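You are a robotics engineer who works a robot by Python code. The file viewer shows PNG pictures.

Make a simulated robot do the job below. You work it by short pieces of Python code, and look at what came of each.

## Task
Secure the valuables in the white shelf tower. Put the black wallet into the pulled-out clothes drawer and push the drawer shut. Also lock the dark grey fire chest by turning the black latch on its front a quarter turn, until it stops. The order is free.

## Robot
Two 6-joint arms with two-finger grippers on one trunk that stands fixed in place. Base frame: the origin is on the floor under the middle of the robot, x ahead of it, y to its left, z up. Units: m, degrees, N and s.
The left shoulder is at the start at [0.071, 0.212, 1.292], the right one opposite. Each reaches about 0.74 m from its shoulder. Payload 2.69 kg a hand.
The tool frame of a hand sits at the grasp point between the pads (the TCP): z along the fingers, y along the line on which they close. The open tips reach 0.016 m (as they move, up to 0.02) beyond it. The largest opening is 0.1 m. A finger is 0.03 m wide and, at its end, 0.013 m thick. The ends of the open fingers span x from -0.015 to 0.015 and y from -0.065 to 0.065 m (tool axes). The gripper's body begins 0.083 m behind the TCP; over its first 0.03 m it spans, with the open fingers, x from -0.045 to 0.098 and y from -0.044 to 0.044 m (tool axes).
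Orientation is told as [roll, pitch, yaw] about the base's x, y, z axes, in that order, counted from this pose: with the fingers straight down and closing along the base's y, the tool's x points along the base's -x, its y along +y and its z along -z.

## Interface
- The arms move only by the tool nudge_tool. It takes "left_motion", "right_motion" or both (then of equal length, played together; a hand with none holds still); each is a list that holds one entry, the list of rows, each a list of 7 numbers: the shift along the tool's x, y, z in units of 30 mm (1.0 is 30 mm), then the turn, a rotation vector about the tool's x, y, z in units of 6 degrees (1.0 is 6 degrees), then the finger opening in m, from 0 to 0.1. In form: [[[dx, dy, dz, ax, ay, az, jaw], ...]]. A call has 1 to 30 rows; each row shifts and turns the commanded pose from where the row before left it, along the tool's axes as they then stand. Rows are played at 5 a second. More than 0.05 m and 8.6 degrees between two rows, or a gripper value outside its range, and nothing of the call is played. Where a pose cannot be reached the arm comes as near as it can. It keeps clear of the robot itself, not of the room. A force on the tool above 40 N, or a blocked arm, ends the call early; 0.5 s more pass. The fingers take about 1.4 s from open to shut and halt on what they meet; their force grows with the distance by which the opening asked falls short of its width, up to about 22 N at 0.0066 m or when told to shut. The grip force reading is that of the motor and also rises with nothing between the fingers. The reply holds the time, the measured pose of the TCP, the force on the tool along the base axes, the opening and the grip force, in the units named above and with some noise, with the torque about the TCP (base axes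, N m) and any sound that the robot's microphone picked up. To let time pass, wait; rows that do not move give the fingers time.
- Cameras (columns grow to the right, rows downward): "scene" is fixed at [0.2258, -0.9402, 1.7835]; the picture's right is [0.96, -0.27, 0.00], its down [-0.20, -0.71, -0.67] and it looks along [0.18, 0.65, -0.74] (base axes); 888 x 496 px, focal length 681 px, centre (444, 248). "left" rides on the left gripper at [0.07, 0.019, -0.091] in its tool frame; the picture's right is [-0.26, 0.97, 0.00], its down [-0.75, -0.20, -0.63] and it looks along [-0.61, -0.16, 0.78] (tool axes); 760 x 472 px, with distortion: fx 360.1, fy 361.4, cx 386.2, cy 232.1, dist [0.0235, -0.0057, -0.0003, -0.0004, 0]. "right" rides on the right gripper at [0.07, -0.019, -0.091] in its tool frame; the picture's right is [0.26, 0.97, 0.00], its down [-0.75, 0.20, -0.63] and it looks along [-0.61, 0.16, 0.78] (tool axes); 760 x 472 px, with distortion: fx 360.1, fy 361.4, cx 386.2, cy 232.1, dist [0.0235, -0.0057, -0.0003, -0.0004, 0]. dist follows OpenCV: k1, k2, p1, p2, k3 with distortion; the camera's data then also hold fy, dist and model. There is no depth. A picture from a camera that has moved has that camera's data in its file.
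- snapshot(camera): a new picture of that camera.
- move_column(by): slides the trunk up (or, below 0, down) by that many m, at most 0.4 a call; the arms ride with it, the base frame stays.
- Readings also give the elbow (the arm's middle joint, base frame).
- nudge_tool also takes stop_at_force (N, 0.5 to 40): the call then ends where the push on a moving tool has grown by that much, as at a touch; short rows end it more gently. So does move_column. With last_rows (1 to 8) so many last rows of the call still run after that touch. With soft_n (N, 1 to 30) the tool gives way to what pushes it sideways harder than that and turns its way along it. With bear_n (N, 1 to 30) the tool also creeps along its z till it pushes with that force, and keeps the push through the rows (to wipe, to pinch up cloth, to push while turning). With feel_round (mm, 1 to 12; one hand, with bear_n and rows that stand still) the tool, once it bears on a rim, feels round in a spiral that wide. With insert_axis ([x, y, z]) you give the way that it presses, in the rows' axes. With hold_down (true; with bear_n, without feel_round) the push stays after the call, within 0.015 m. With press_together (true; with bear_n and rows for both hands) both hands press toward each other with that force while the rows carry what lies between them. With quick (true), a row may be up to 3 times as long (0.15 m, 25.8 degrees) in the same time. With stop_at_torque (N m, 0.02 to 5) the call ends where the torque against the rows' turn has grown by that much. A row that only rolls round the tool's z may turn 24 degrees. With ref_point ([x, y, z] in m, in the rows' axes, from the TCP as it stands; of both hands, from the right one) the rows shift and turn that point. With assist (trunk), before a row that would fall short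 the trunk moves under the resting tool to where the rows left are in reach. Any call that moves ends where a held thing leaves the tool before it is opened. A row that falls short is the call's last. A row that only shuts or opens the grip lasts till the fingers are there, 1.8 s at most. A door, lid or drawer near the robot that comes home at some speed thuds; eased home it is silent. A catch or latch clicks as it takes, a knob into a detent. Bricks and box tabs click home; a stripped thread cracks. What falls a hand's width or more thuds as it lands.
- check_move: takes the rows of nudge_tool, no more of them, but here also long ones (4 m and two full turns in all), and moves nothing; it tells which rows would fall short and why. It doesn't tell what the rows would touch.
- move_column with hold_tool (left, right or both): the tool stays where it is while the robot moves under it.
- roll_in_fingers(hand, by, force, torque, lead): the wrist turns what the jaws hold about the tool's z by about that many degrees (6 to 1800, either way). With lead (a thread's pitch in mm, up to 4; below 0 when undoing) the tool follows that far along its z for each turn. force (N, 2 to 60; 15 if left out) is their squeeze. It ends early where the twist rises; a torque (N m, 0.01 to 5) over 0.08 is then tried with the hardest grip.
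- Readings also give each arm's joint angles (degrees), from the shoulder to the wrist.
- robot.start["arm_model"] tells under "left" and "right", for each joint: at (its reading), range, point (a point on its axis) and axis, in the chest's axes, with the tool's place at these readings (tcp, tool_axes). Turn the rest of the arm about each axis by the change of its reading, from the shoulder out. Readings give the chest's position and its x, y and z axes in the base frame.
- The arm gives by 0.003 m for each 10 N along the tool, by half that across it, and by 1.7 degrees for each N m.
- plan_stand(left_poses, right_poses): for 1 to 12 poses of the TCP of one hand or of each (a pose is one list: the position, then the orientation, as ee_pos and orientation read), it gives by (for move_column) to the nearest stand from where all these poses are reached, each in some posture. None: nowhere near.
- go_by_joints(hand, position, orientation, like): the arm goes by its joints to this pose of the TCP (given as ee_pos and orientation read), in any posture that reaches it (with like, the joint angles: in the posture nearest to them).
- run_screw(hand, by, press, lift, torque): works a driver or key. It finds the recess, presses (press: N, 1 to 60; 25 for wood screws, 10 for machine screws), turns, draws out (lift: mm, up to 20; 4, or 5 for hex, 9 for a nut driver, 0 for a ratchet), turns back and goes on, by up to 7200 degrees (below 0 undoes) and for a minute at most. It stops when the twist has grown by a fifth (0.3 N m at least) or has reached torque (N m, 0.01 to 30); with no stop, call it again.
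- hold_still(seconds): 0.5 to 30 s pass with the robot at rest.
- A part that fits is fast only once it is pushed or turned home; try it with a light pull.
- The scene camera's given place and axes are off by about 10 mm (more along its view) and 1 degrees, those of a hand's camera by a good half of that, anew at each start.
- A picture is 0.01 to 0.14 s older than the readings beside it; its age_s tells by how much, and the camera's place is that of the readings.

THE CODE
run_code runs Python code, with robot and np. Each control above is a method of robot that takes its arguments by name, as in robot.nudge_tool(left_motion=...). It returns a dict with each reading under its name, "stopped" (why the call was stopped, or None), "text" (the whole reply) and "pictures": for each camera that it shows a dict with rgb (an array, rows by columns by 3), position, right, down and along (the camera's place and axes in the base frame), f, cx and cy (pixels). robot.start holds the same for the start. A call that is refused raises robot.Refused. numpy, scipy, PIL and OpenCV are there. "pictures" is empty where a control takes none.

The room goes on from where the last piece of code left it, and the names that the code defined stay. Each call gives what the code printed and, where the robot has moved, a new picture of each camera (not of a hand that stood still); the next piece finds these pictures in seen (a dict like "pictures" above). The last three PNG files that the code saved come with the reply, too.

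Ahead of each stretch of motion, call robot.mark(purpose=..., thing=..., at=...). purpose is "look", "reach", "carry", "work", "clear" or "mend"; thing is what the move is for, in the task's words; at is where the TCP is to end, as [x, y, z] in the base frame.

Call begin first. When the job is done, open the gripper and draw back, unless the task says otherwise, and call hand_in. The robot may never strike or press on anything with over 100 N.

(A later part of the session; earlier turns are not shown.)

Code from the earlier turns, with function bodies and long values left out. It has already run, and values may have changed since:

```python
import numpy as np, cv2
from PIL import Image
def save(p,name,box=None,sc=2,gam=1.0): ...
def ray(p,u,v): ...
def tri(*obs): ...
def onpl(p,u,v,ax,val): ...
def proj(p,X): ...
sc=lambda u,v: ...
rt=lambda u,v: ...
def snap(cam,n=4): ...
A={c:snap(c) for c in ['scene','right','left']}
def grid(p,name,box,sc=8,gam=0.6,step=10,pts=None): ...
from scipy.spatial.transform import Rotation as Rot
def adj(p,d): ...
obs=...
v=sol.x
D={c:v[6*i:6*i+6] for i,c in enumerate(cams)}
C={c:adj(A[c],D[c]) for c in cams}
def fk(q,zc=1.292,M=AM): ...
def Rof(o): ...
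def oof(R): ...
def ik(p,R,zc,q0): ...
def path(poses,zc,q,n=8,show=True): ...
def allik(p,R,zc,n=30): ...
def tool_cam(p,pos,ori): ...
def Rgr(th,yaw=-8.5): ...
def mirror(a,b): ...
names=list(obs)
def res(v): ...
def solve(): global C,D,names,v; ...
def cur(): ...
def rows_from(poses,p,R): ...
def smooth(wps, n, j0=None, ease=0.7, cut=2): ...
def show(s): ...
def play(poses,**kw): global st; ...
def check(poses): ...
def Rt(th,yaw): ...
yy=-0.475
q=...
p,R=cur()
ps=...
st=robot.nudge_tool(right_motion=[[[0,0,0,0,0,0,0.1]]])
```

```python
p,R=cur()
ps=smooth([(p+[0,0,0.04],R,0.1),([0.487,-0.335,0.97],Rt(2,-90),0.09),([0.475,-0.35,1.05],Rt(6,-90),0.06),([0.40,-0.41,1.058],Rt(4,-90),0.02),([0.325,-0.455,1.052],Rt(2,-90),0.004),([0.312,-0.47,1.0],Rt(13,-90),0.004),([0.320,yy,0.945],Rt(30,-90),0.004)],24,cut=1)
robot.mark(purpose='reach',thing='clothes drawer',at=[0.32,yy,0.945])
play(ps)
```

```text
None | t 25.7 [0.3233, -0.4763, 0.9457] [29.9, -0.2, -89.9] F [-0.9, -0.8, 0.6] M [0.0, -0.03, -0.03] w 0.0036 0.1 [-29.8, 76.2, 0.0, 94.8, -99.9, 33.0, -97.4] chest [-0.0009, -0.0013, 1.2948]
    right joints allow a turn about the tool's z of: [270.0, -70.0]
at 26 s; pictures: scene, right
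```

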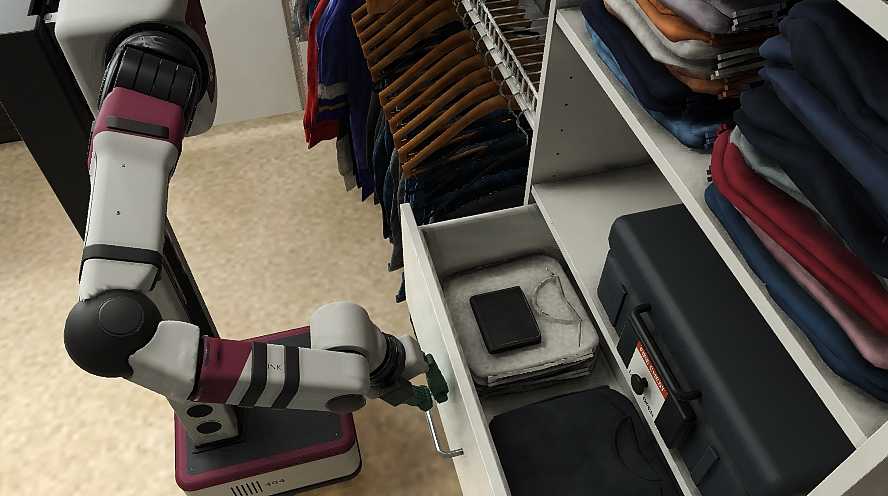

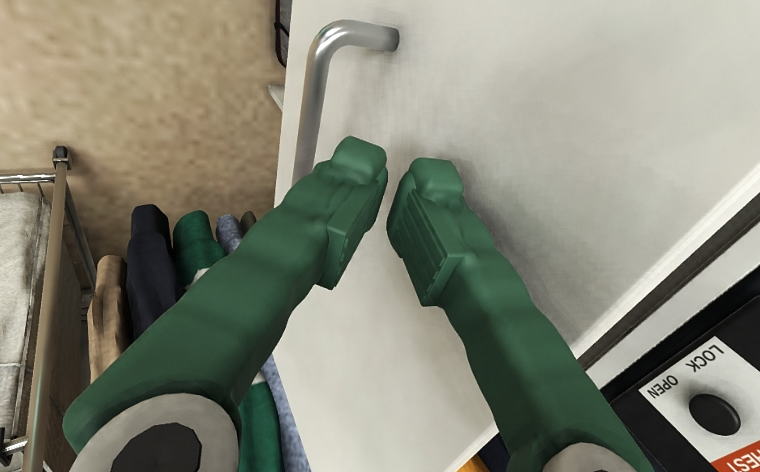

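```python
A['r3']=snap('right')
robot.mark(purpose='work',thing='clothes drawer',at=[0.54,yy,0.945])
play(smooth([([0.518,yy,0.945],Rt(35,-90),0.004)],22,ease=0.8))
```

```text
None | t 30.5 [0.5154, -0.4731, 0.945] [34.6, 0.0, -90.0] F [-2.9, -0.3, -0.6] M [0.01, 0.0, -0.02] w 0.0033 0.1 [16.1, 51.6, 0.0, 60.5, -117.8, 54.0, -112.5] chest [-0.0007, -0.0002, 1.2946]
    right joints allow a turn about the tool's z of: [280.0, -60.0]
at 30 s; pictures: scene, right
```

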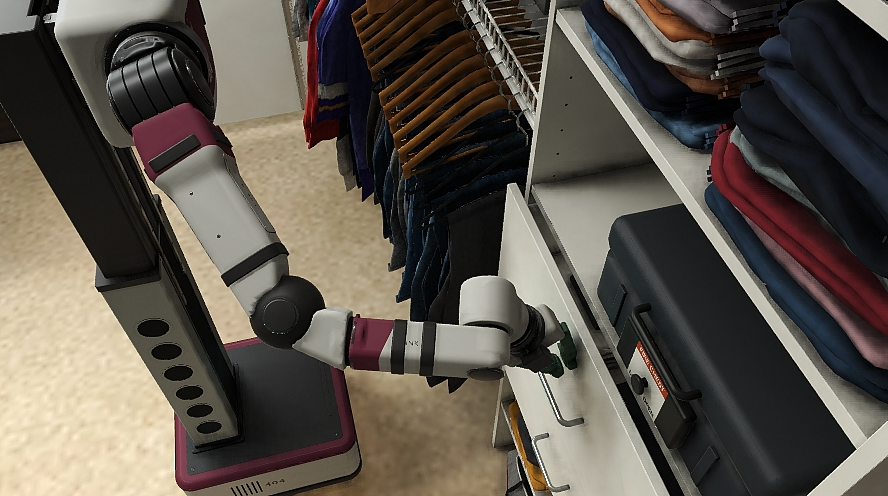

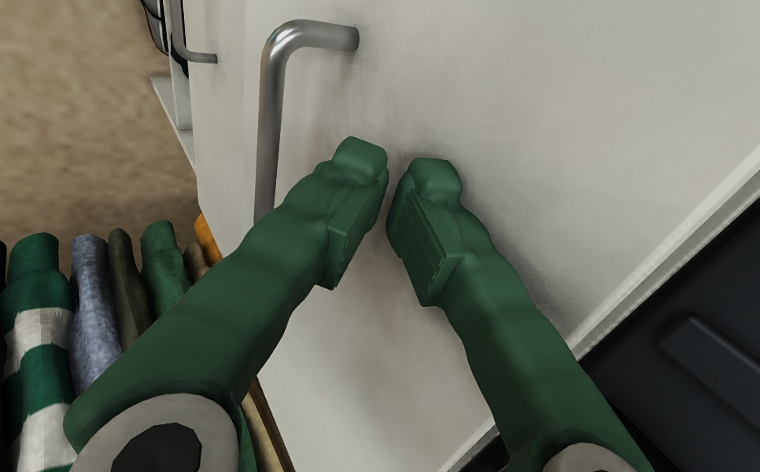

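```python
p,R=cur()
play(smooth([(p+[0.036,0,0],R,0.004)],12,ease=0),stop_at_force=10)
```

```text
stopped in row 10 (right hand): the force on the tool changed by as much as was asked; the commanded pose now lies on the row's line, as far along as the tool got | t 33.0 [0.5353, -0.4731, 0.9442] [34.5, -0.1, -90.0] F [-6.2, -0.8, 1.6] M [-0.04, -0.06, -0.03] w 0.0024 0.1 [21.2, 49.5, 0.0, 54.1, -119.2, 54.2, -115.7] chest [-0.003, -0.0001, 1.295]
    right joints allow a turn about the tool's z of: [280.0, -50.0]
    heard: thud
    stopped in row 10 (right hand): the force on the tool changed by as much as was asked; the commanded pose now lies on the row's line, as far along as the tool got
at 33 s; pictures: scene, right
```

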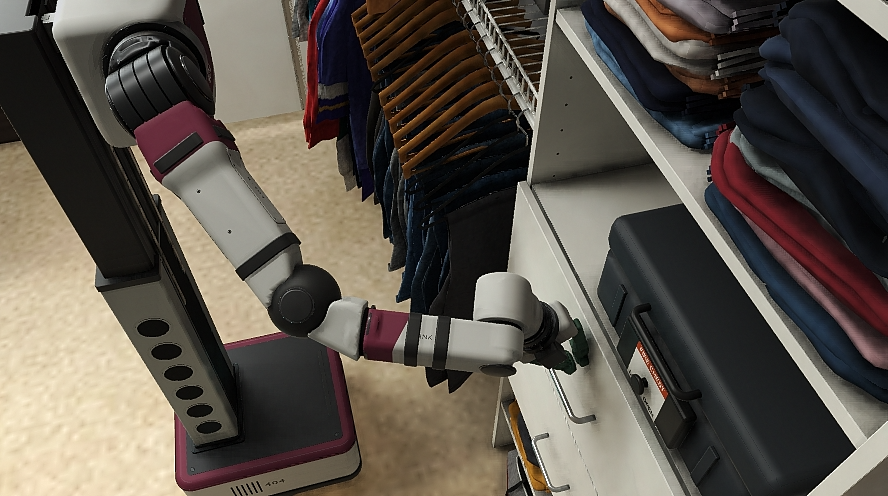

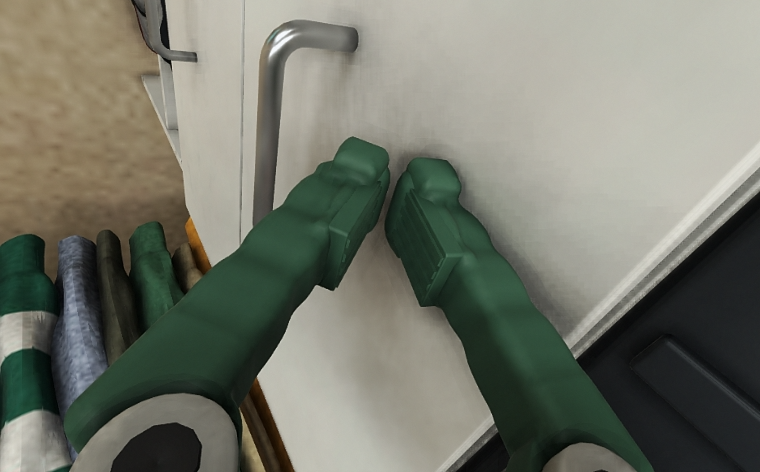

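```python
sn=adj(snap('scene'),D['scene'])
grid(sn,'a.png',(490,160,700,496),4,0.7,step=20,pts=[[0.562,-0.1673,1.0017],[0.562,-0.4417,0.8733],[0.562,-0.5428,0.8733],[0.562,-0.5428,0.8733-0.258]])
r3=adj(A['r3'],D['right'])
grid(r3,'b.png',(620,320,760,472),8,0.5,pts=[[0.5597,-0.592,1.052],[0.5704,-0.5543,1.0216],[0.5702,-0.5547,1.0775],[0.5704,-0.63,1.0216]])
```

```text
at 33 s; pictures: a.png, b.png
```

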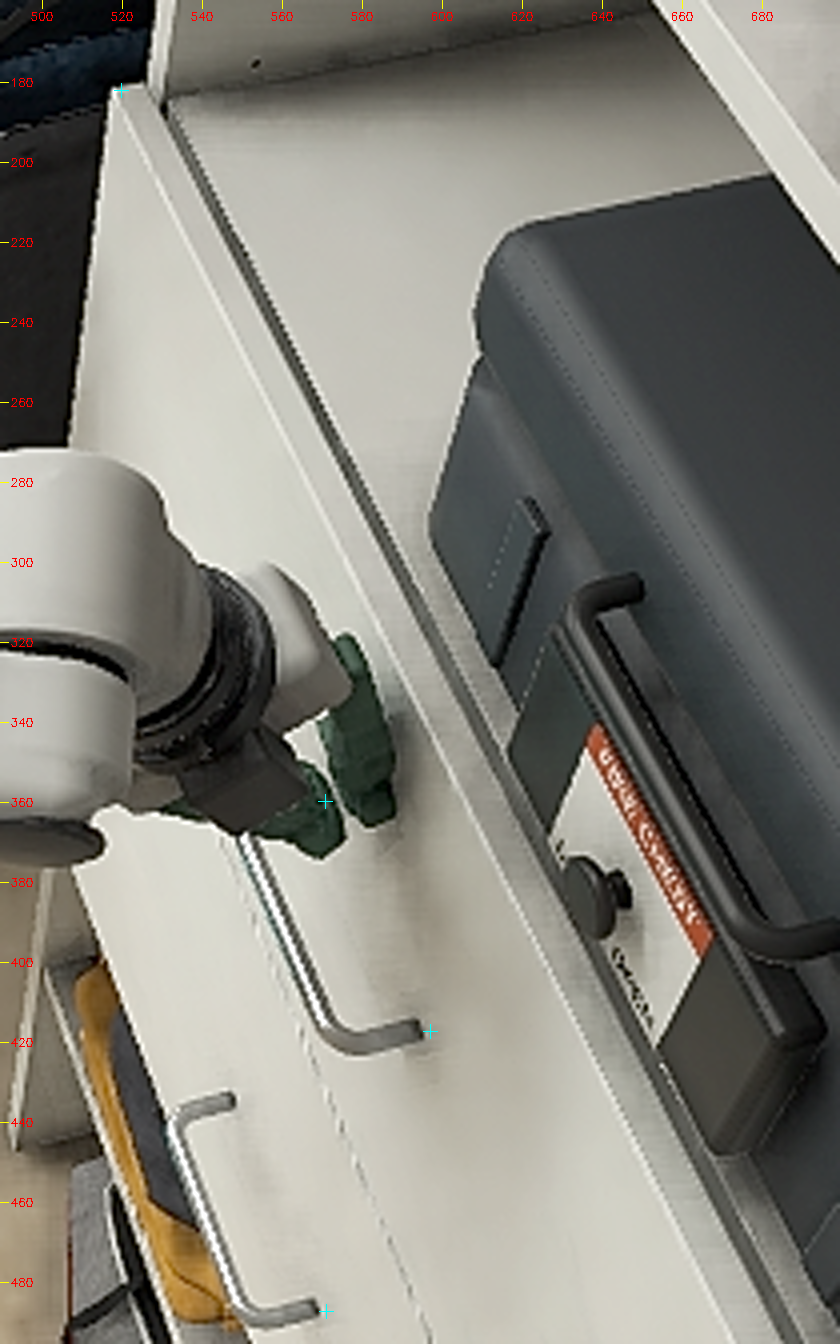

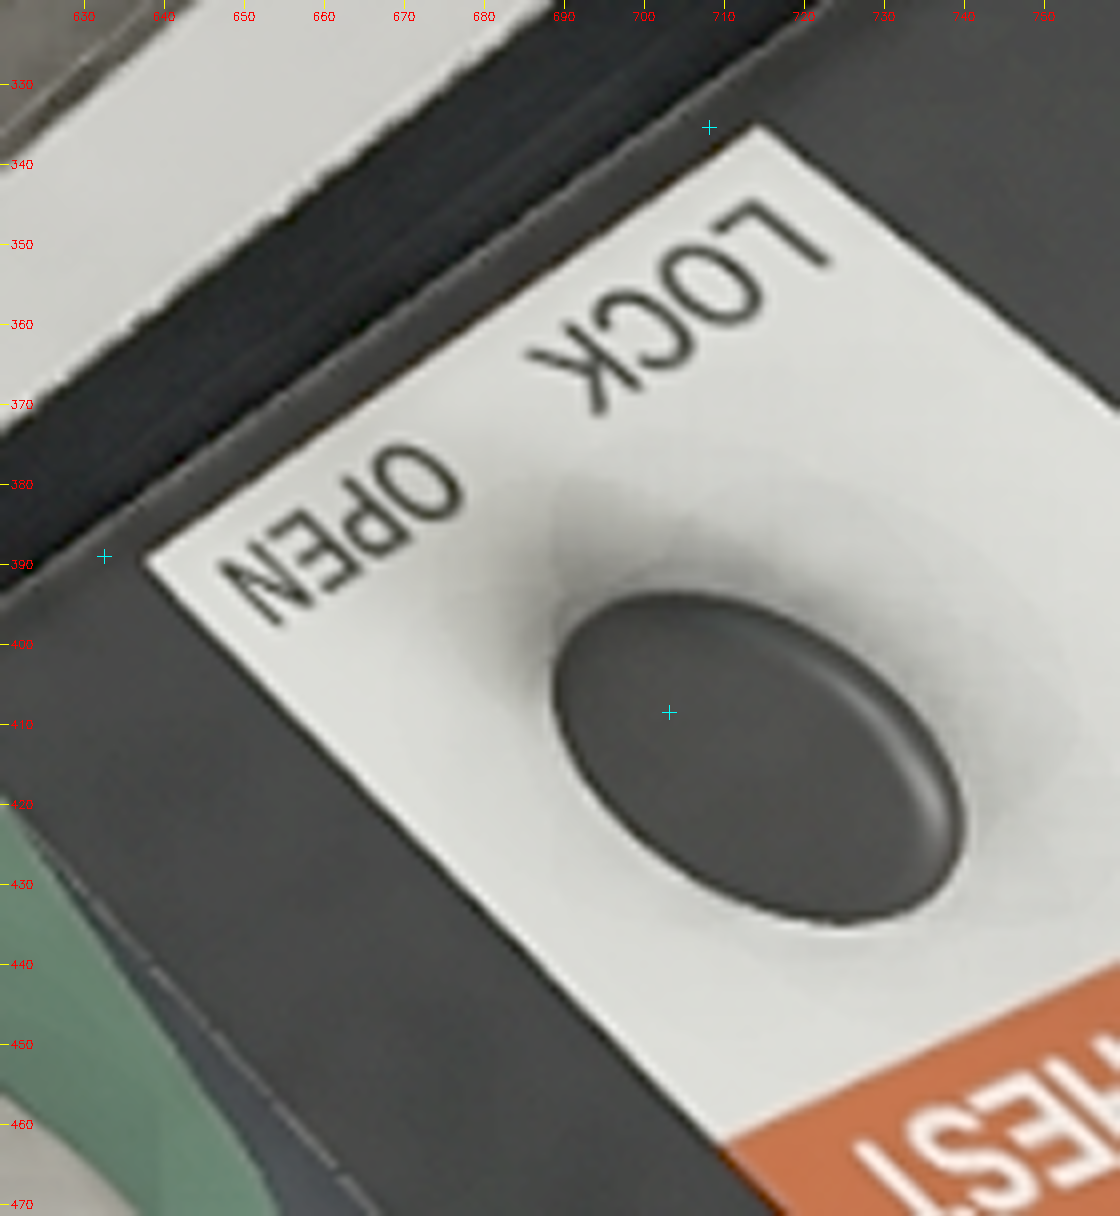

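```python
obs['lab0']['r3']=(714.3,335)
obs['lab2']={'scene':(653.7,421.5),'r3':(637.5,389.7)}
obs['lab3']={'scene':(664.5,399),'r3':(709.8,462.5)}
solve()
def rect(p,x,y0=-0.592,z0=1.052,h=0.05,n=500,gam=0.5):
    ys=y0+np.linspace(h,-h,n);zs=z0+np.linspace(h,-h,n);Y,Z=np.meshgrid(ys,zs)
    X=np.stack([np.full(Y.shape,x),Y,Z],-1)-p['position']
    a,b,c=X@p['right'],X@p['down'],X@p['along'];a=a/c;b=b/c
    if 'dist' in p:
        r=a*a+b*b;f=1+p['dist'][0]*r+p['dist'][1]*r*r;a=a*f;b=b*f
    im=cv2.remap(p['rgb'],(p['f']*a+p['cx']).astype('f'),(p.get('fy',p['f'])*b+p['cy']).astype('f'),cv2.INTER_CUBIC)
    im=(255*(im/255.)**gam).astype(np.uint8).copy()
    for k in range(-4,5):
        q=int(n/2+k*0.01/h*n/2);cv2.drawMarker(im,(q,n//2),(0,255,255),0,6);cv2.drawMarker(im,(n//2,q),(0,255,255),0,6)
    return im
Image.fromarray(np.vstack([np.hstack([rect(C[c],x) for c in('r3','right','scene')]) for x in(0.557,0.57)])).save('a.png')
print(tri((C['r3'],714,414),(C['r2'],366.5,443.5),(C['scene'],636.7,384.3)))
print(onpl(C['r2'],362,444,1,-0.592),onpl(C['r2'],371.5,442,1,-0.592),onpl(C['r2'],378.5,441,1,-0.592))
```

```text
scene [-7.496 -0.984  4.553] [-1.05 -0.12 -0.66]
right [0.947 3.203 0.353] [-0.05  0.08 -0.12]
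left [-0.953  3.153  0.923] [-0.15  0.   -0.04]
yaw -0.07847954366705323 1.4968854752260703
dro [ 357.4 -167.8 1004.8]
dri [ 371.6 -167.4 1005. ]
drb [ 357.5 -168.1  751.5]
sh [ 576.3 -183.  1008.6]
shb [ 575.9 -182.7  992.6]
h1 [ 612.8 -182.5 1019.6]
h2 [ 612.9 -182.6 1067.4]
h3 [ 613.  -182.6 1115.6]
hfL [ 356.7 -440.5  877.5]
hfR [ 356.8 -540.9  877.4]
lab1 [ 569.1 -552.9 1080. ]
lab0 [ 569.3 -552.5 1024.7]
wBL [ 685.2 -278.5 1024. ]
wFL [ 600.1 -262.6 1018.2]
col1 [ 614.  -363.1  856.2]
st1 [ 611.2 -269.4 1024.6]
st2 [ 593.4 -369.5 1025.5]
lab2 [ 569.3 -628.1 1025.2]
lab3 [ 568.7 -627.6 1081.2]
(array([ 0.558, -0.59 ,  1.057]), [0.001, 0.0006, 0.001])
[ 0.554 -0.592  1.056] [ 0.563 -0.592  1.056] [ 0.569 -0.592  1.057]
at 33 s; pictures: a.png
```

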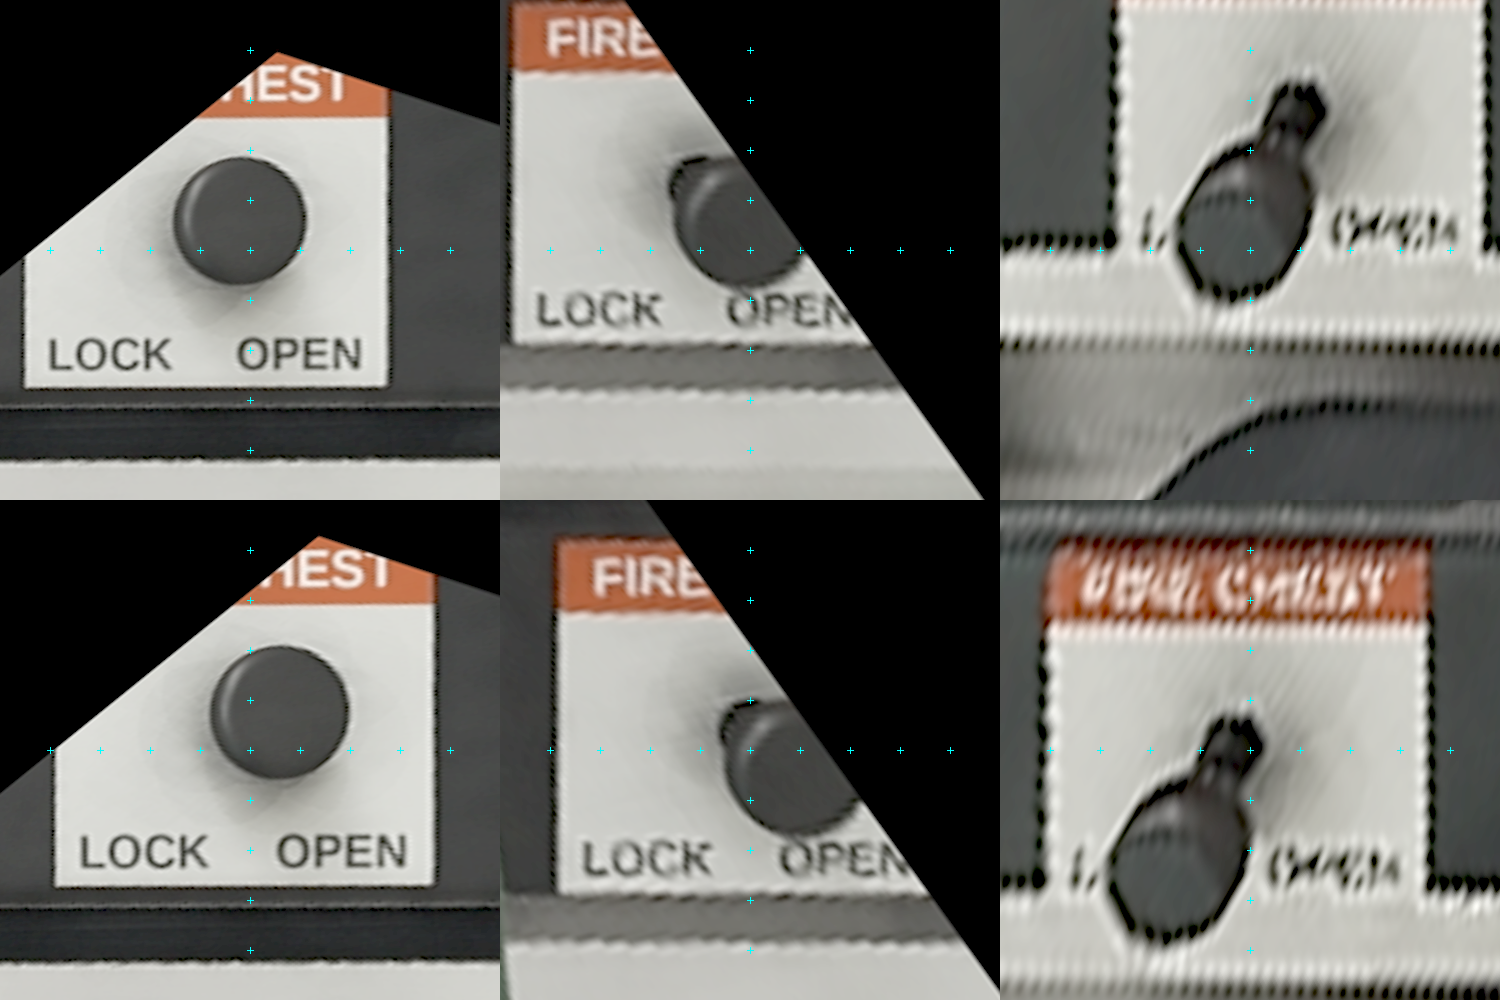

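```python
p,R=cur();ye=-240;kn=np.array([0.558,-0.590,1.056])
ps=smooth([(p+[-0.025,-0.004,0.004],Rt(39,-95),0.008),([0.495,-0.505,0.968],Rt(52,-90+(ye+90)*.27),0.02),([0.49,-0.55,1.01],Rt(71,-90+(ye+90)*.62),0.035),([0.51,-0.59,1.056],Rt(90,ye),0.042)],26,ease=0.35,cut=1)
rw=np.array(rows_from(ps,p,R));print(np.linalg.norm(rw[:,3:6],axis=1)*6,np.linalg.norm(rw[:,:3],axis=1)*30)
for a,b,c in ps[::2]: print(a,'cam',a+b@[0.098,-0.02,-0.083],'tips',a+b@[0,c/2+0.015,0.02],a+b@[0,-c/2-0.015,0.02])
check(ps+[([0.53,-0.59,1.056],Rt(90,ye),0.042),([0.55,-0.59,1.056],Rt(90,ye),0.042)])
print(ik(np.array([0.549,-0.59,1.056]),Rt(90,ye),1.295,[20,45,0,30,-17,50,-70]))
```

```text
[4.202 4.515 5.004 5.386 5.747 6.083 6.388 6.659 6.877 7.081 7.225 7.323 7.372 7.372 7.323 7.158 7.081 6.891 6.659 6.388 6.083 5.747 5.386 5.004 4.608 4.202] [14.67  10.344  6.1    5.344  5.702  6.034  6.336  6.707  7.33   7.833  8.012  8.12   8.175  8.175  8.065  7.756  7.531  7.378  7.13   6.841  6.514  6.156  5.77   5.362
  4.938  4.615]
[ 0.521 -0.476  0.947] cam [ 0.459 -0.377  1.004] tips [ 0.548 -0.477  0.942] [ 0.518 -0.475  0.919]
[ 0.507 -0.482  0.952] cam [ 0.452 -0.383  1.015] tips [ 0.535 -0.486  0.95 ] [ 0.506 -0.478  0.924]
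[ 0.503 -0.491  0.958] cam [ 0.456 -0.394  1.03 ] tips [ 0.531 -0.498  0.958] [ 0.503 -0.482  0.929]
[ 0.498 -0.5    0.964] cam [ 0.458 -0.408  1.048] tips [ 0.526 -0.513  0.966] [ 0.5   -0.486  0.936]
[ 0.494 -0.51   0.973] cam [ 0.46  -0.43   1.069] tips [ 0.521 -0.529  0.975] [ 0.5   -0.491  0.947]
[ 0.493 -0.522  0.984] cam [ 0.459 -0.459  1.092] tips [ 0.518 -0.545  0.985] [ 0.502 -0.497  0.962]
[ 0.492 -0.534  0.995] cam [ 0.454 -0.49   1.111] tips [ 0.514 -0.562  0.993] [ 0.505 -0.504  0.979]
[ 0.491 -0.546  1.006] cam [ 0.447 -0.523  1.126] tips [ 0.51  -0.577  1.   ] [ 0.509 -0.514  0.998]
[ 0.493 -0.556  1.017] cam [ 0.441 -0.557  1.136] tips [ 0.511 -0.588  1.005] [ 0.513 -0.523  1.018]
[ 0.497 -0.565  1.027] cam [ 0.437 -0.59   1.14 ] tips [ 0.515 -0.595  1.009] [ 0.519 -0.533  1.037]
[ 0.502 -0.573  1.037] cam [ 0.434 -0.618  1.138] tips [ 0.52  -0.6    1.014] [ 0.523 -0.545  1.054]
[ 0.505 -0.581  1.045] cam [ 0.43  -0.641  1.133] tips [ 0.524 -0.604  1.018] [ 0.526 -0.556  1.07 ]
[ 0.509 -0.587  1.053] cam [ 0.428 -0.658  1.126] tips [ 0.528 -0.607  1.023] [ 0.529 -0.567  1.082]
every row is in reach
(array([ 22.075,  45.828,   0.   ,  26.025, -14.68 ,  45.332, -65.531]), np.float64(2.5392374773164007e-14))
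at 33 s; pictures: scene
```

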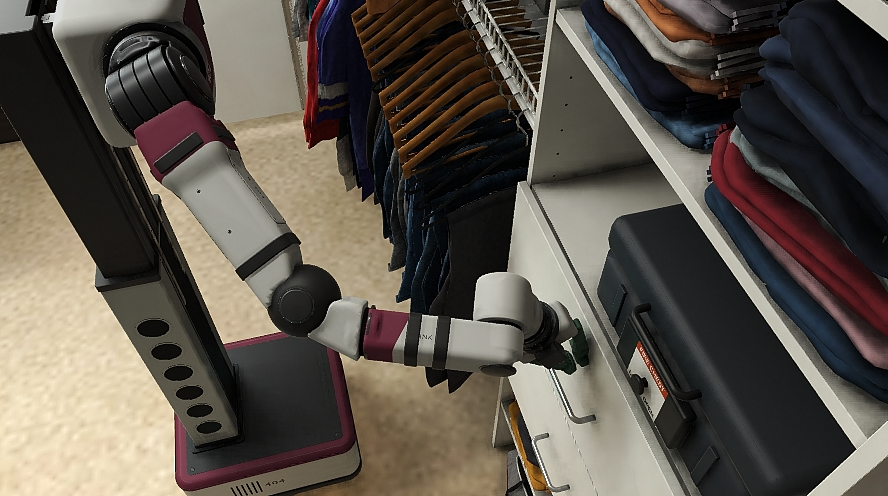

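```python
robot.mark(purpose='reach',thing='black latch of the fire chest',at=[0.547,-0.59,1.056])
play(ps)
A['r4']=snap('right');r4=adj(A['r4'],D['right'])
grid(r4,'a.png',(250,0,560,300),4,0.6,step=20,pts=[kn,[0.5693,-0.5525,1.0247],[0.5691,-0.5529,1.08],[0.5693,-0.6281,1.0252],[0.5687,-0.6276,1.0812]])
```

```text
None | t 39.1 [0.5129, -0.5919, 1.0572] [-90.5, 29.8, 90.1] F [0.0, -0.7, -0.2] M [0.02, 0.0, -0.03] w 0.0414 0.0 [9.9, 48.1, 0.0, 42.7, -7.6, 39.6, -66.2] chest [0.0004, 0.0006, 1.2942]
    right joints allow a turn about the tool's z of: [240.0, -100.0]
at 39 s; pictures: scene, right, a.png
```

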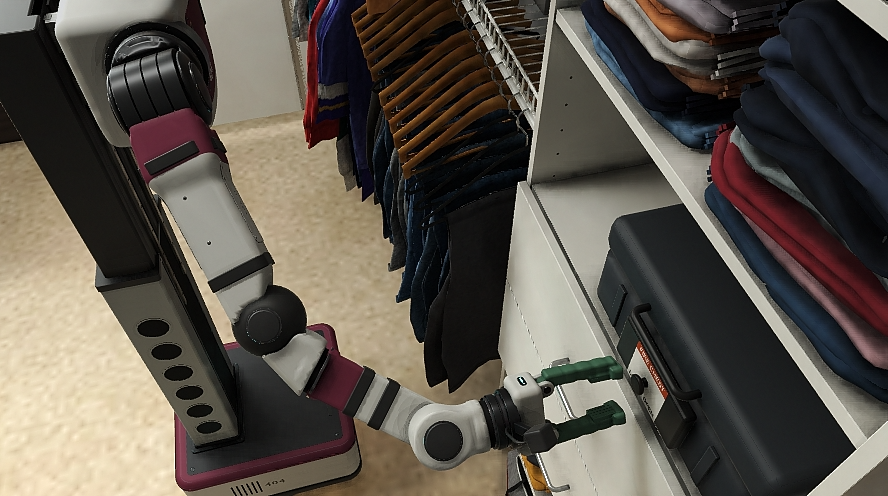

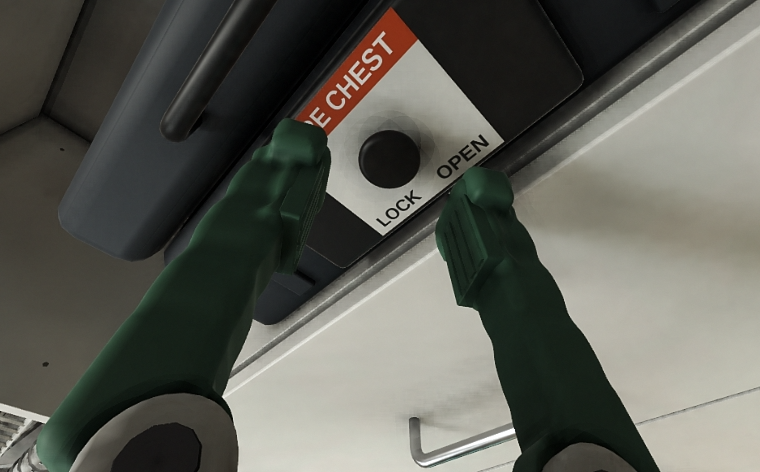

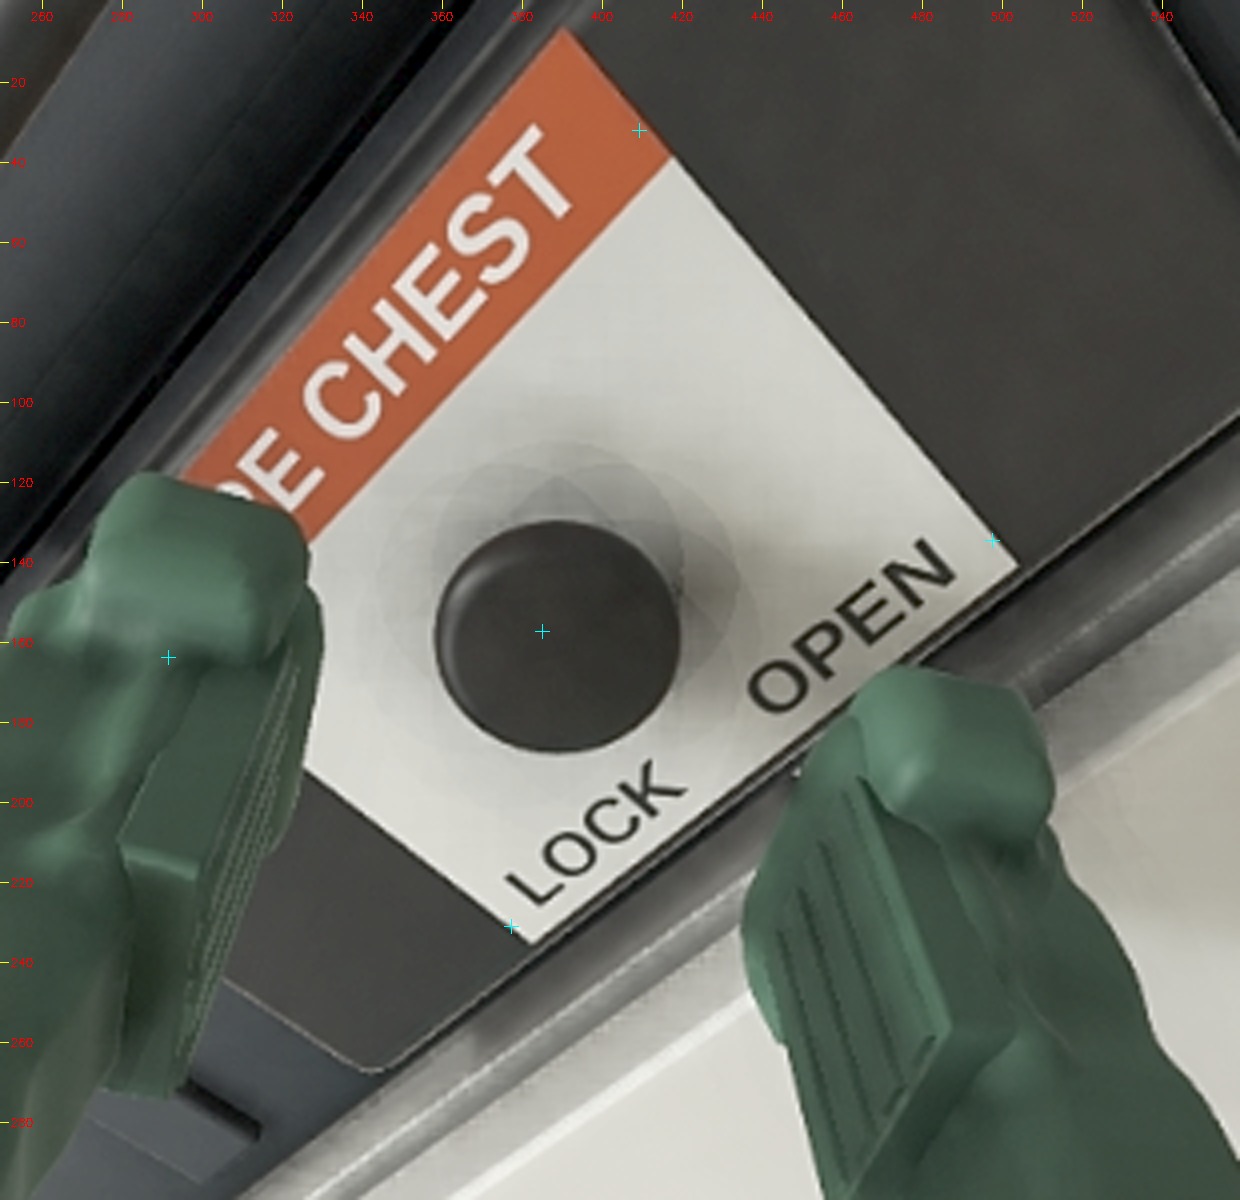

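```python
obs['lab0']['r4']=(382,235.3);obs['lab2']['r4']=(504.3,140.8);obs['lab3']['r4']=(417.7,38.6)
obs['knob']={'r3':(714,414),'r2':(366.5,443.5),'scene':(636.7,384.3),'r4':(389,158.5)}
solve()
X=dict(zip(names,v[19:].reshape(-1,3)))
print(onpl(C['r4'],389,158.5,0,X['knob'][0]))
tc4=tool_cam(C['r4'],np.array(st['right_ee_pos']),st['right_orientation']);tc=tc4
print('pad rear +x',mirror((299,217),(485.5,256)))
print('pad front +x',mirror((322,160),(465,194)))
print(cur()[1][:,2])
```

```text
scene [-6.629 -0.201  7.278] [-1.11 -0.16 -0.69]
right [0.067 2.536 2.61 ] [ 0.07  0.1  -0.19]
left [-1.064  2.627  1.332] [-0.11  0.02 -0.01]
yaw 0.0019604985737934665 1.5853518799311324
dro [ 357.4 -168.8 1003. ]
dri [ 371.6 -168.5 1003.2]
drb [ 357.4 -169.2  748.9]
sh [ 575.8 -183.9 1006.4]
shb [ 575.4 -183.6  990.4]
h1 [ 612.4 -183.1 1017.2]
h2 [ 612.5 -183.2 1064.9]
h3 [ 612.6 -183.2 1113.1]
hfL [ 356.9 -441.1  875.9]
hfR [ 357.2 -541.4  875.9]
lab1 [ 569.3 -552.9 1077.6]
lab0 [ 569.4 -552.6 1022.2]
wBL [ 684.6 -279.  1021.7]
wFL [ 599.7 -263.1 1016.2]
col1 [ 613.7 -363.5  854. ]
st1 [ 610.7 -270.1 1022.5]
st2 [ 592.9 -369.8 1023.5]
lab2 [ 569.3 -627.7 1022.4]
lab3 [ 568.8 -627.4 1078.2]
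knob [ 558.2 -590.4 1055.4]
[ 0.558 -0.591  1.055]
pad rear +x (array([  8.7,  25. , -18.7]), array([ 0.1, -0.4, -0.1,  0.4]))
pad front +x (array([10.2, 23.4,  8.9]), array([ 0.1, -0.3, -0.1,  0.3]))
[1.    0.006 0.008]
at 39 s; pictures: none, as the robot has not moved
```

```python
Rk=Rt(90,ye)
play(smooth([([0.539,-0.5905,1.0553],Rk,0.038)],4,j0=0.042))
play(smooth([([0.548,-0.5905,1.0553],Rk,0.038)],4,ease=0),stop_at_force=2.5)
```

```text
None | t 40.5 [0.5393, -0.5884, 1.054] [-90.2, 29.7, 89.7] F [-0.5, 0.3, 0.0] M [-0.03, -0.03, -0.01] w 0.039 0.1 [17.9, 46.2, 0.0, 32.5, -12.5, 42.4, -65.5] chest [0.0003, 0.0006, 1.2942]
    right joints allow a turn about the tool's z of: [230.0, -100.0]
None | t 41.8 [0.548, -0.5907, 1.0563] [-89.9, 30.2, 89.8] F [0.8, 0.0, 1.1] M [0.03, 0.01, 0.01] w 0.039 0.0 [21.5, 45.9, 0.0, 27.0, -14.3, 44.8, -65.8] chest [0.0006, 0.0007, 1.2942]
    right joints allow a turn about the tool's z of: [230.0, -100.0]
at 42 s; pictures: scene, right
```

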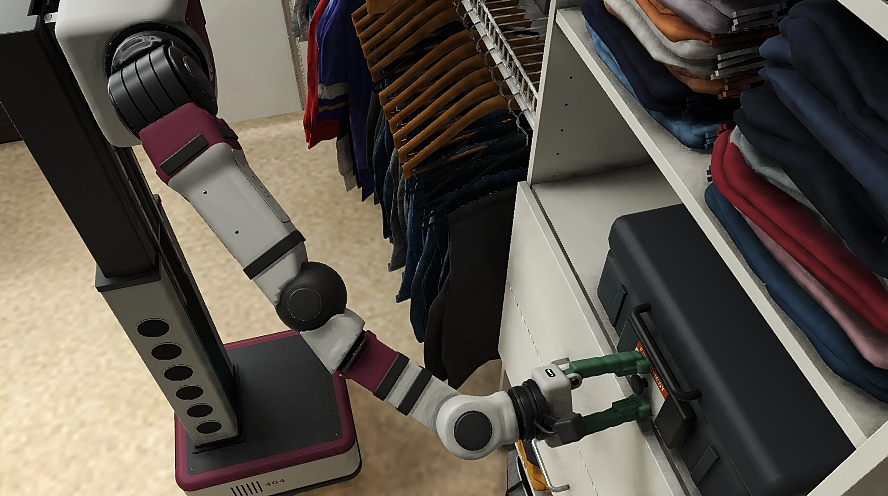

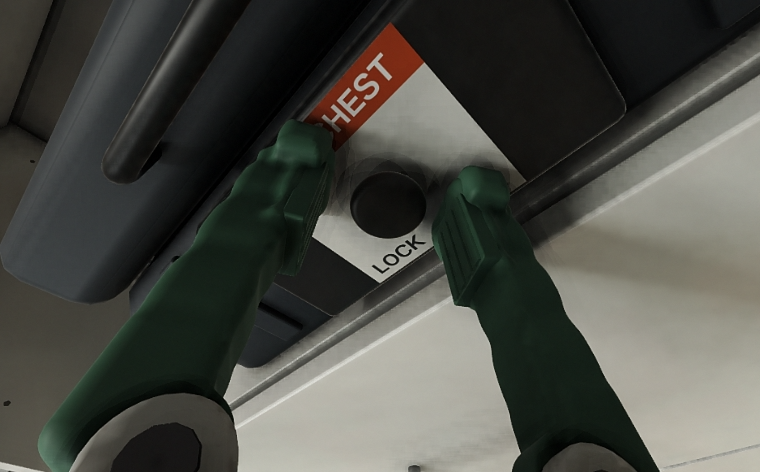

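```python
A['r5']=snap('right');r5=adj(A['r5'],D['right']);p,R=cur()
grid(r5,'a.png',(270,100,530,320),5,0.5,step=20,pts=[X['knob'],X['lab0'],X['lab2'],X['lab3'],p+R@[0,0,0.0102],p+R@[0,0.021,0.0102],p+R@[0,-0.021,0.0102]])
k5=onpl(r5,388.5,205,0,0.558);print(k5*1000,R.T@(k5-p)*1000,tri((r5,388.5,205),(C['r4'],389,158.5)))
```

```text
[ 558.  -590.5 1053.2] [-1.762  2.544 10.004] (array([ 0.547, -0.595,  1.059]), [0.0007, 0.0007])
at 42 s; pictures: a.png
```

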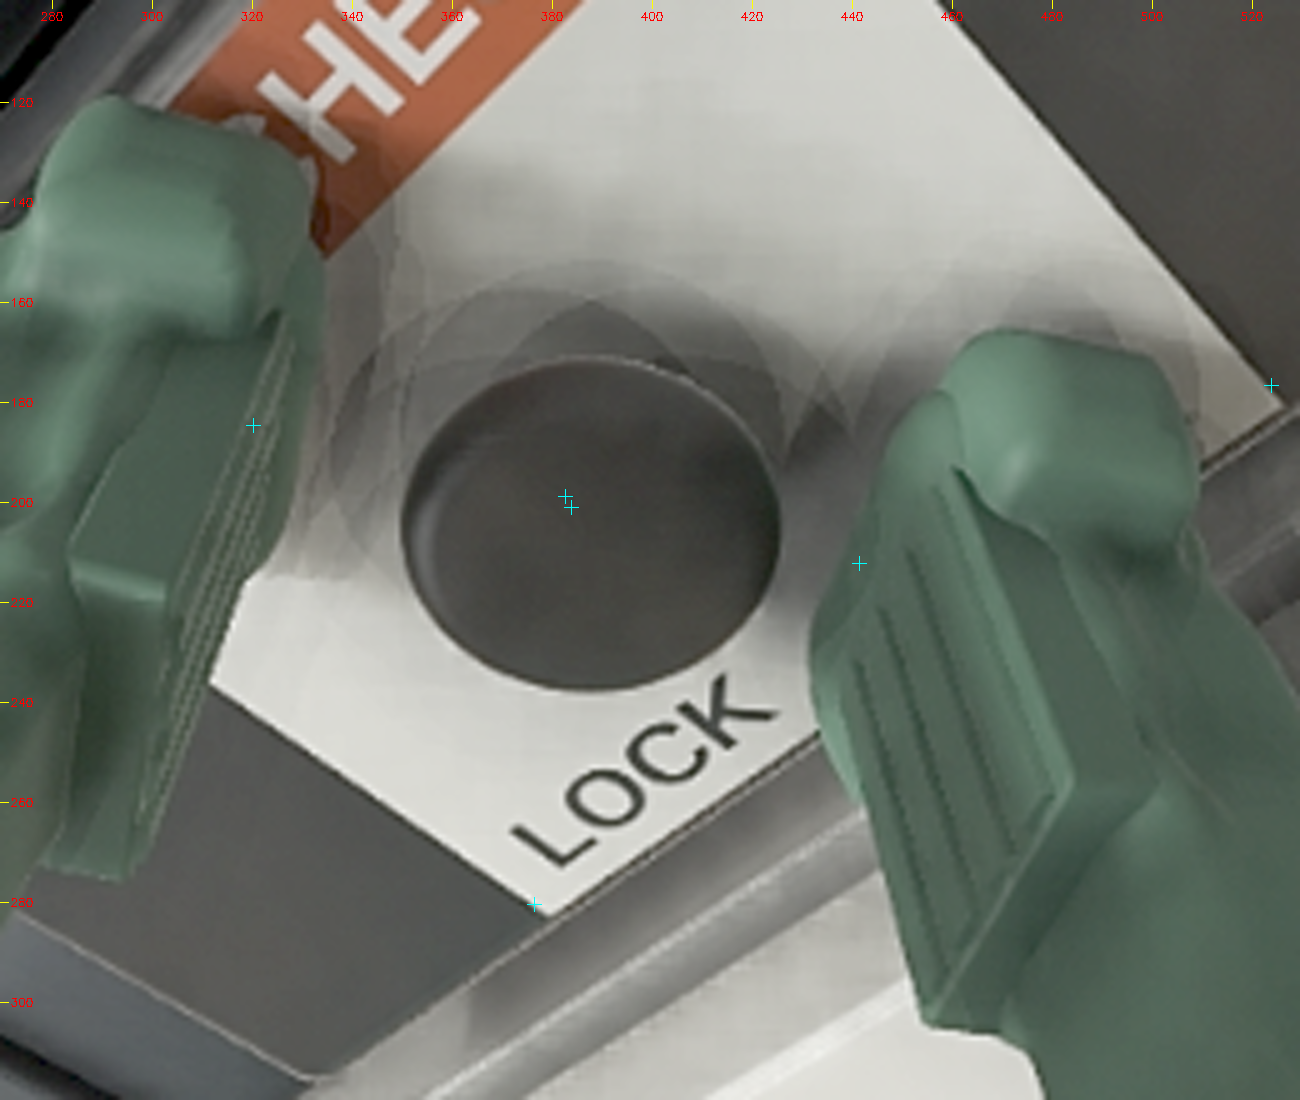

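```python
st=robot.nudge_tool(right_motion=[[[-1.4/30,2.2/30,0,0,0,0,0.033],[0,0,0,0,0,0,0.012]]]);show(st)
F0=np.array(st['right_wrist_force']);M0=np.array(st['right_moment']);Rs=cur()[1]
```

```text
None | t 42.8 [0.5486, -0.5893, 1.0527] [-90.2, 30.2, 89.9] F [1.6, -1.3, 1.4] M [0.02, -0.11, 0.1] w 0.0234 22.4 [22.5, 45.6, 0.0, 24.8, -14.3, 46.3, -66.4] chest [0.0008, 0.0006, 1.2942]
    right joints allow a turn about the tool's z of: [230.0, -100.0]
at 43 s; pictures: scene, right
```

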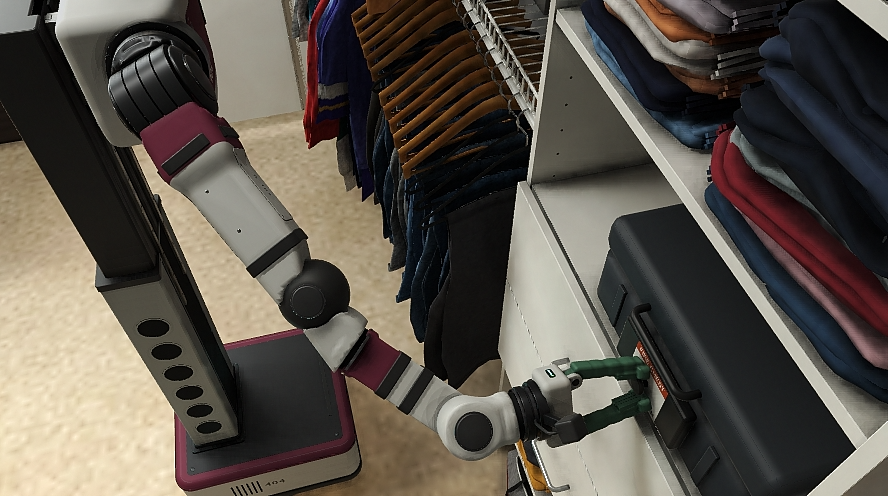

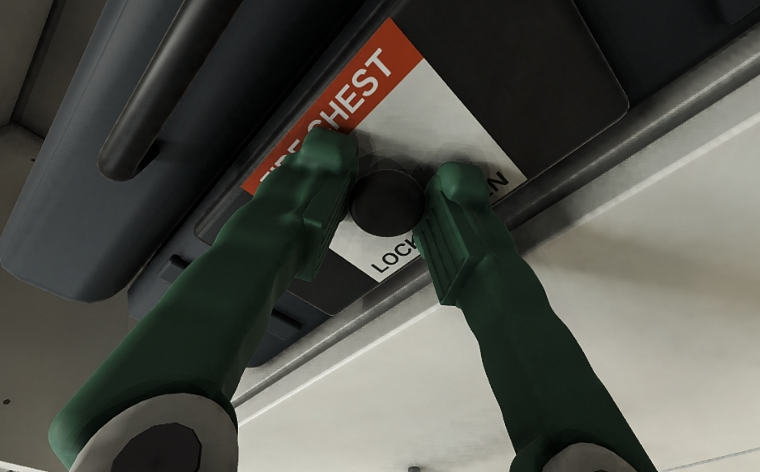

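```python
def roll(): return np.degrees(Rot.from_matrix(Rs.T@cur()[1]).as_rotvec())
A['k0']=snap('right',8)
robot.mark(purpose='work',thing='black latch of the fire chest',at=list(map(float,cur()[0])))
steps=[1.5,2,2.5,3,3.5]+[4.5]*15+[3]*3+[2]*6
print(sum(steps),len(steps))
st=robot.nudge_tool(right_motion=[[[0,0,0,0,0,a/6,0.012] for a in steps]],stop_at_torque=0.22);show(st);print(roll())
```

```text
101.0 29
stopped in row 3 (right hand): the torque grew by the amount asked; the commanded pose is now the measured one | t 43.8 [0.5505, -0.5904, 1.0539] [-90.4, 29.2, 90.3] F [2.5, -1.1, -0.5] M [0.01, -0.13, 0.04] w 0.0218 21.4 [23.2, 45.6, 0.0, 23.2, -14.7, 47.8, -65.4] chest [0.002, -0.0005, 1.2957]
    right joints allow a turn about the tool's z of: [230.0, -100.0]
    stopped in row 3 (right hand): the torque grew by the amount asked; the commanded pose is now the measured one
[ 0.398 -0.342  1.002]
at 44 s; pictures: scene
```

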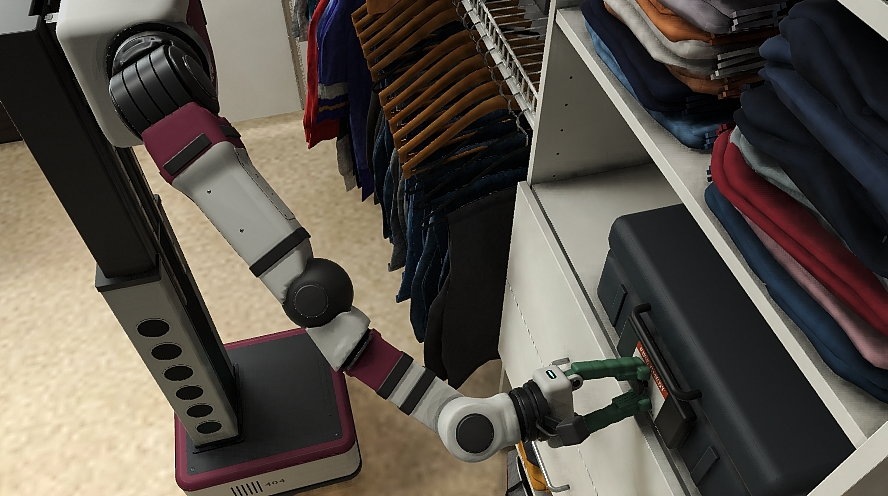

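```python
A['k1']=snap('right',8)
Image.fromarray(np.hstack([cv2.resize((255*(A[k]['rgb'][120:300,290:490]/255.)**0.45).astype(np.uint8),None,fx=4,fy=4,interpolation=cv2.INTER_CUBIC) for k in('k0','k1')])).save('a.png')
st=robot.nudge_tool(right_motion=[[[0,0,0,0,0,-a/6,0.012] for a in steps]],stop_at_torque=0.22);show(st);print(roll())
```

```text
stopped in row 25 (right hand): the torque grew by the amount asked; the commanded pose is now the measured one | t 49.5 [0.5497, -0.5911, 1.0531] [89.9, 61.5, -89.6] F [3.5, -1.3, 0.5] M [-0.06, 0.09, 0.08] w 0.0216 21.0 [23.5, 45.8, 0.0, 22.6, -15.7, 48.1, -154.0] chest [0.0024, -0.0005, 1.2957]
    right joints allow a turn about the tool's z of: [320.0, -10.0]
    stopped in row 25 (right hand): the torque grew by the amount asked; the commanded pose is now the measured one
[  0.453  -0.38  -88.299]
at 49 s; pictures: scene, right, a.png
```

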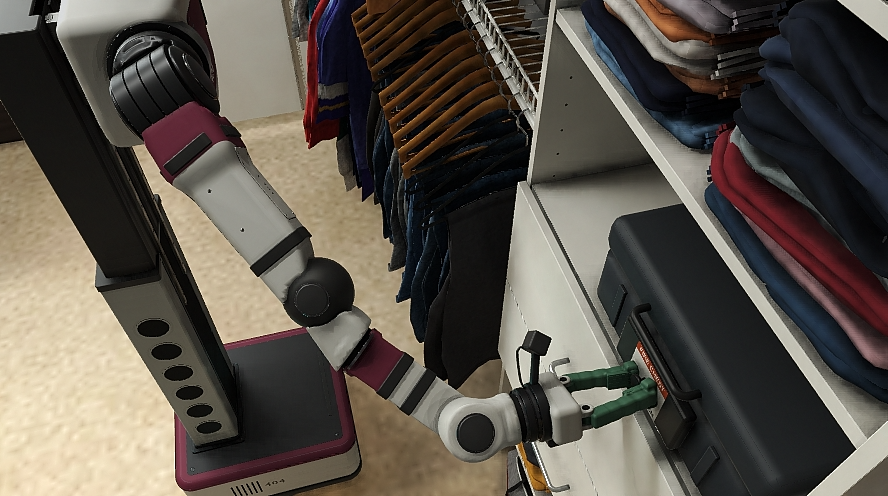

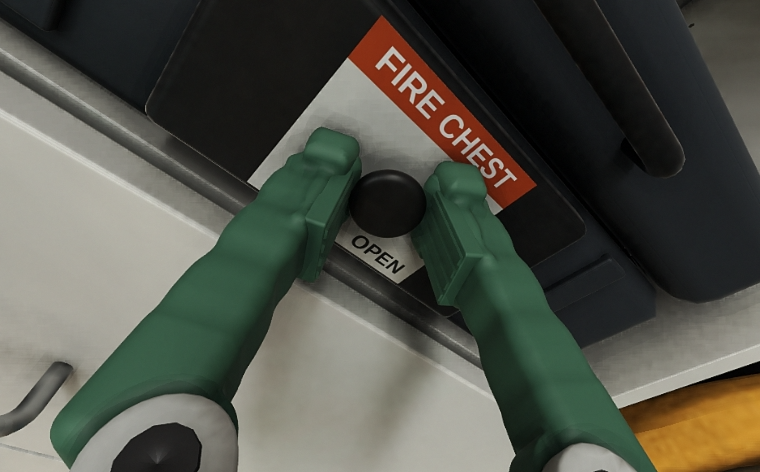

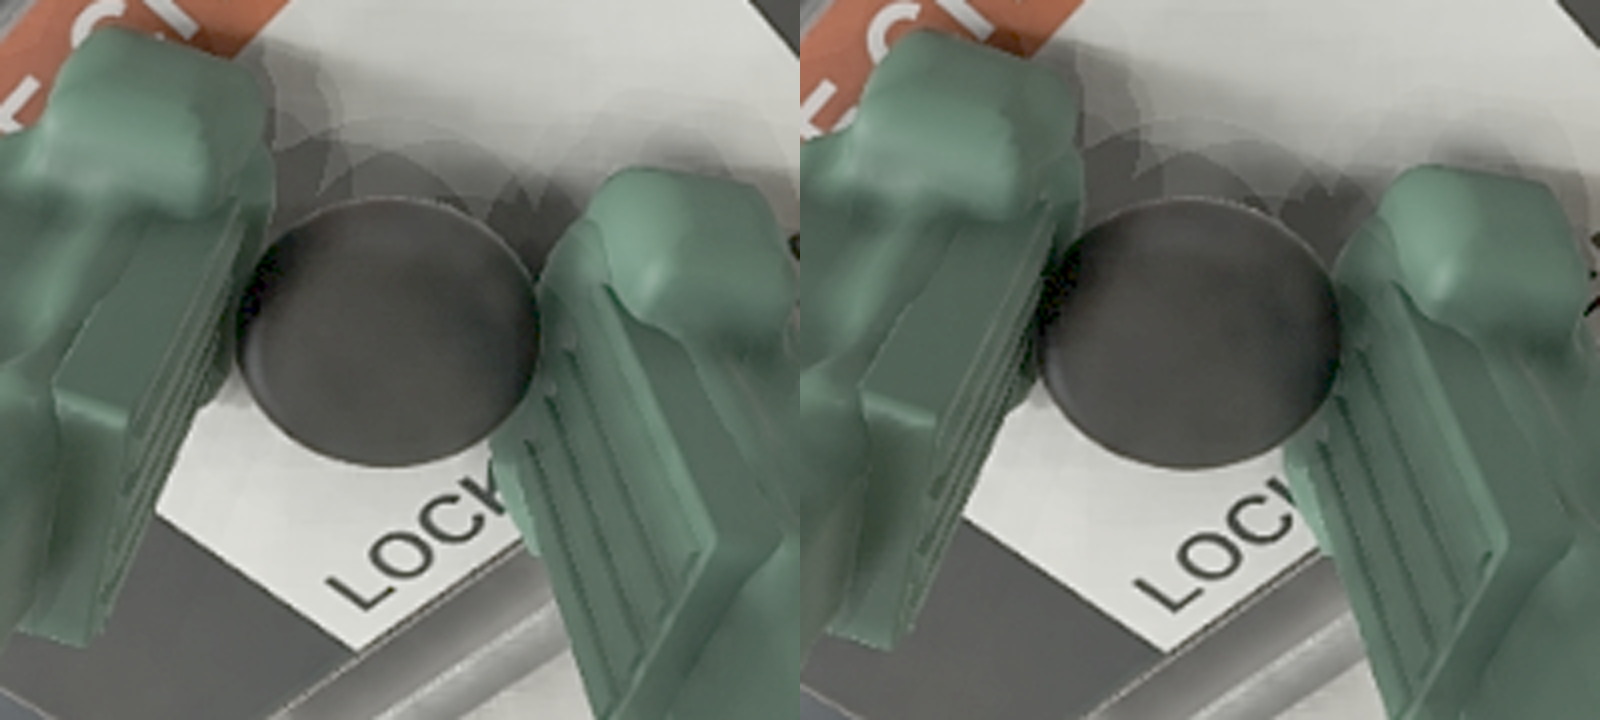

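```python
st=robot.nudge_tool(right_motion=[[[0,0,0,0,0,-1/6,0.012]]*4+[[0,0,0,0,0,0,0.012]]*2],stop_at_torque=0.35);show(st);print(roll())
```

```text
stopped in row 3 (right hand): the torque grew by the amount asked; the commanded pose is now the measured one | t 50.5 [0.5498, -0.5911, 1.0531] [89.5, 60.8, -89.8] F [1.5, 0.1, -0.4] M [-0.02, 0.03, 0.02] w 0.0216 20.8 [24.1, 45.8, 0.0, 21.5, -16.1, 48.6, -154.6] chest [0.0018, -0.0001, 1.2957]
    right joints allow a turn about the tool's z of: [320.0, -10.0]
    stopped in row 3 (right hand): the torque grew by the amount asked; the commanded pose is now the measured one
[  0.558  -0.631 -88.998]
at 50 s; pictures: scene
```

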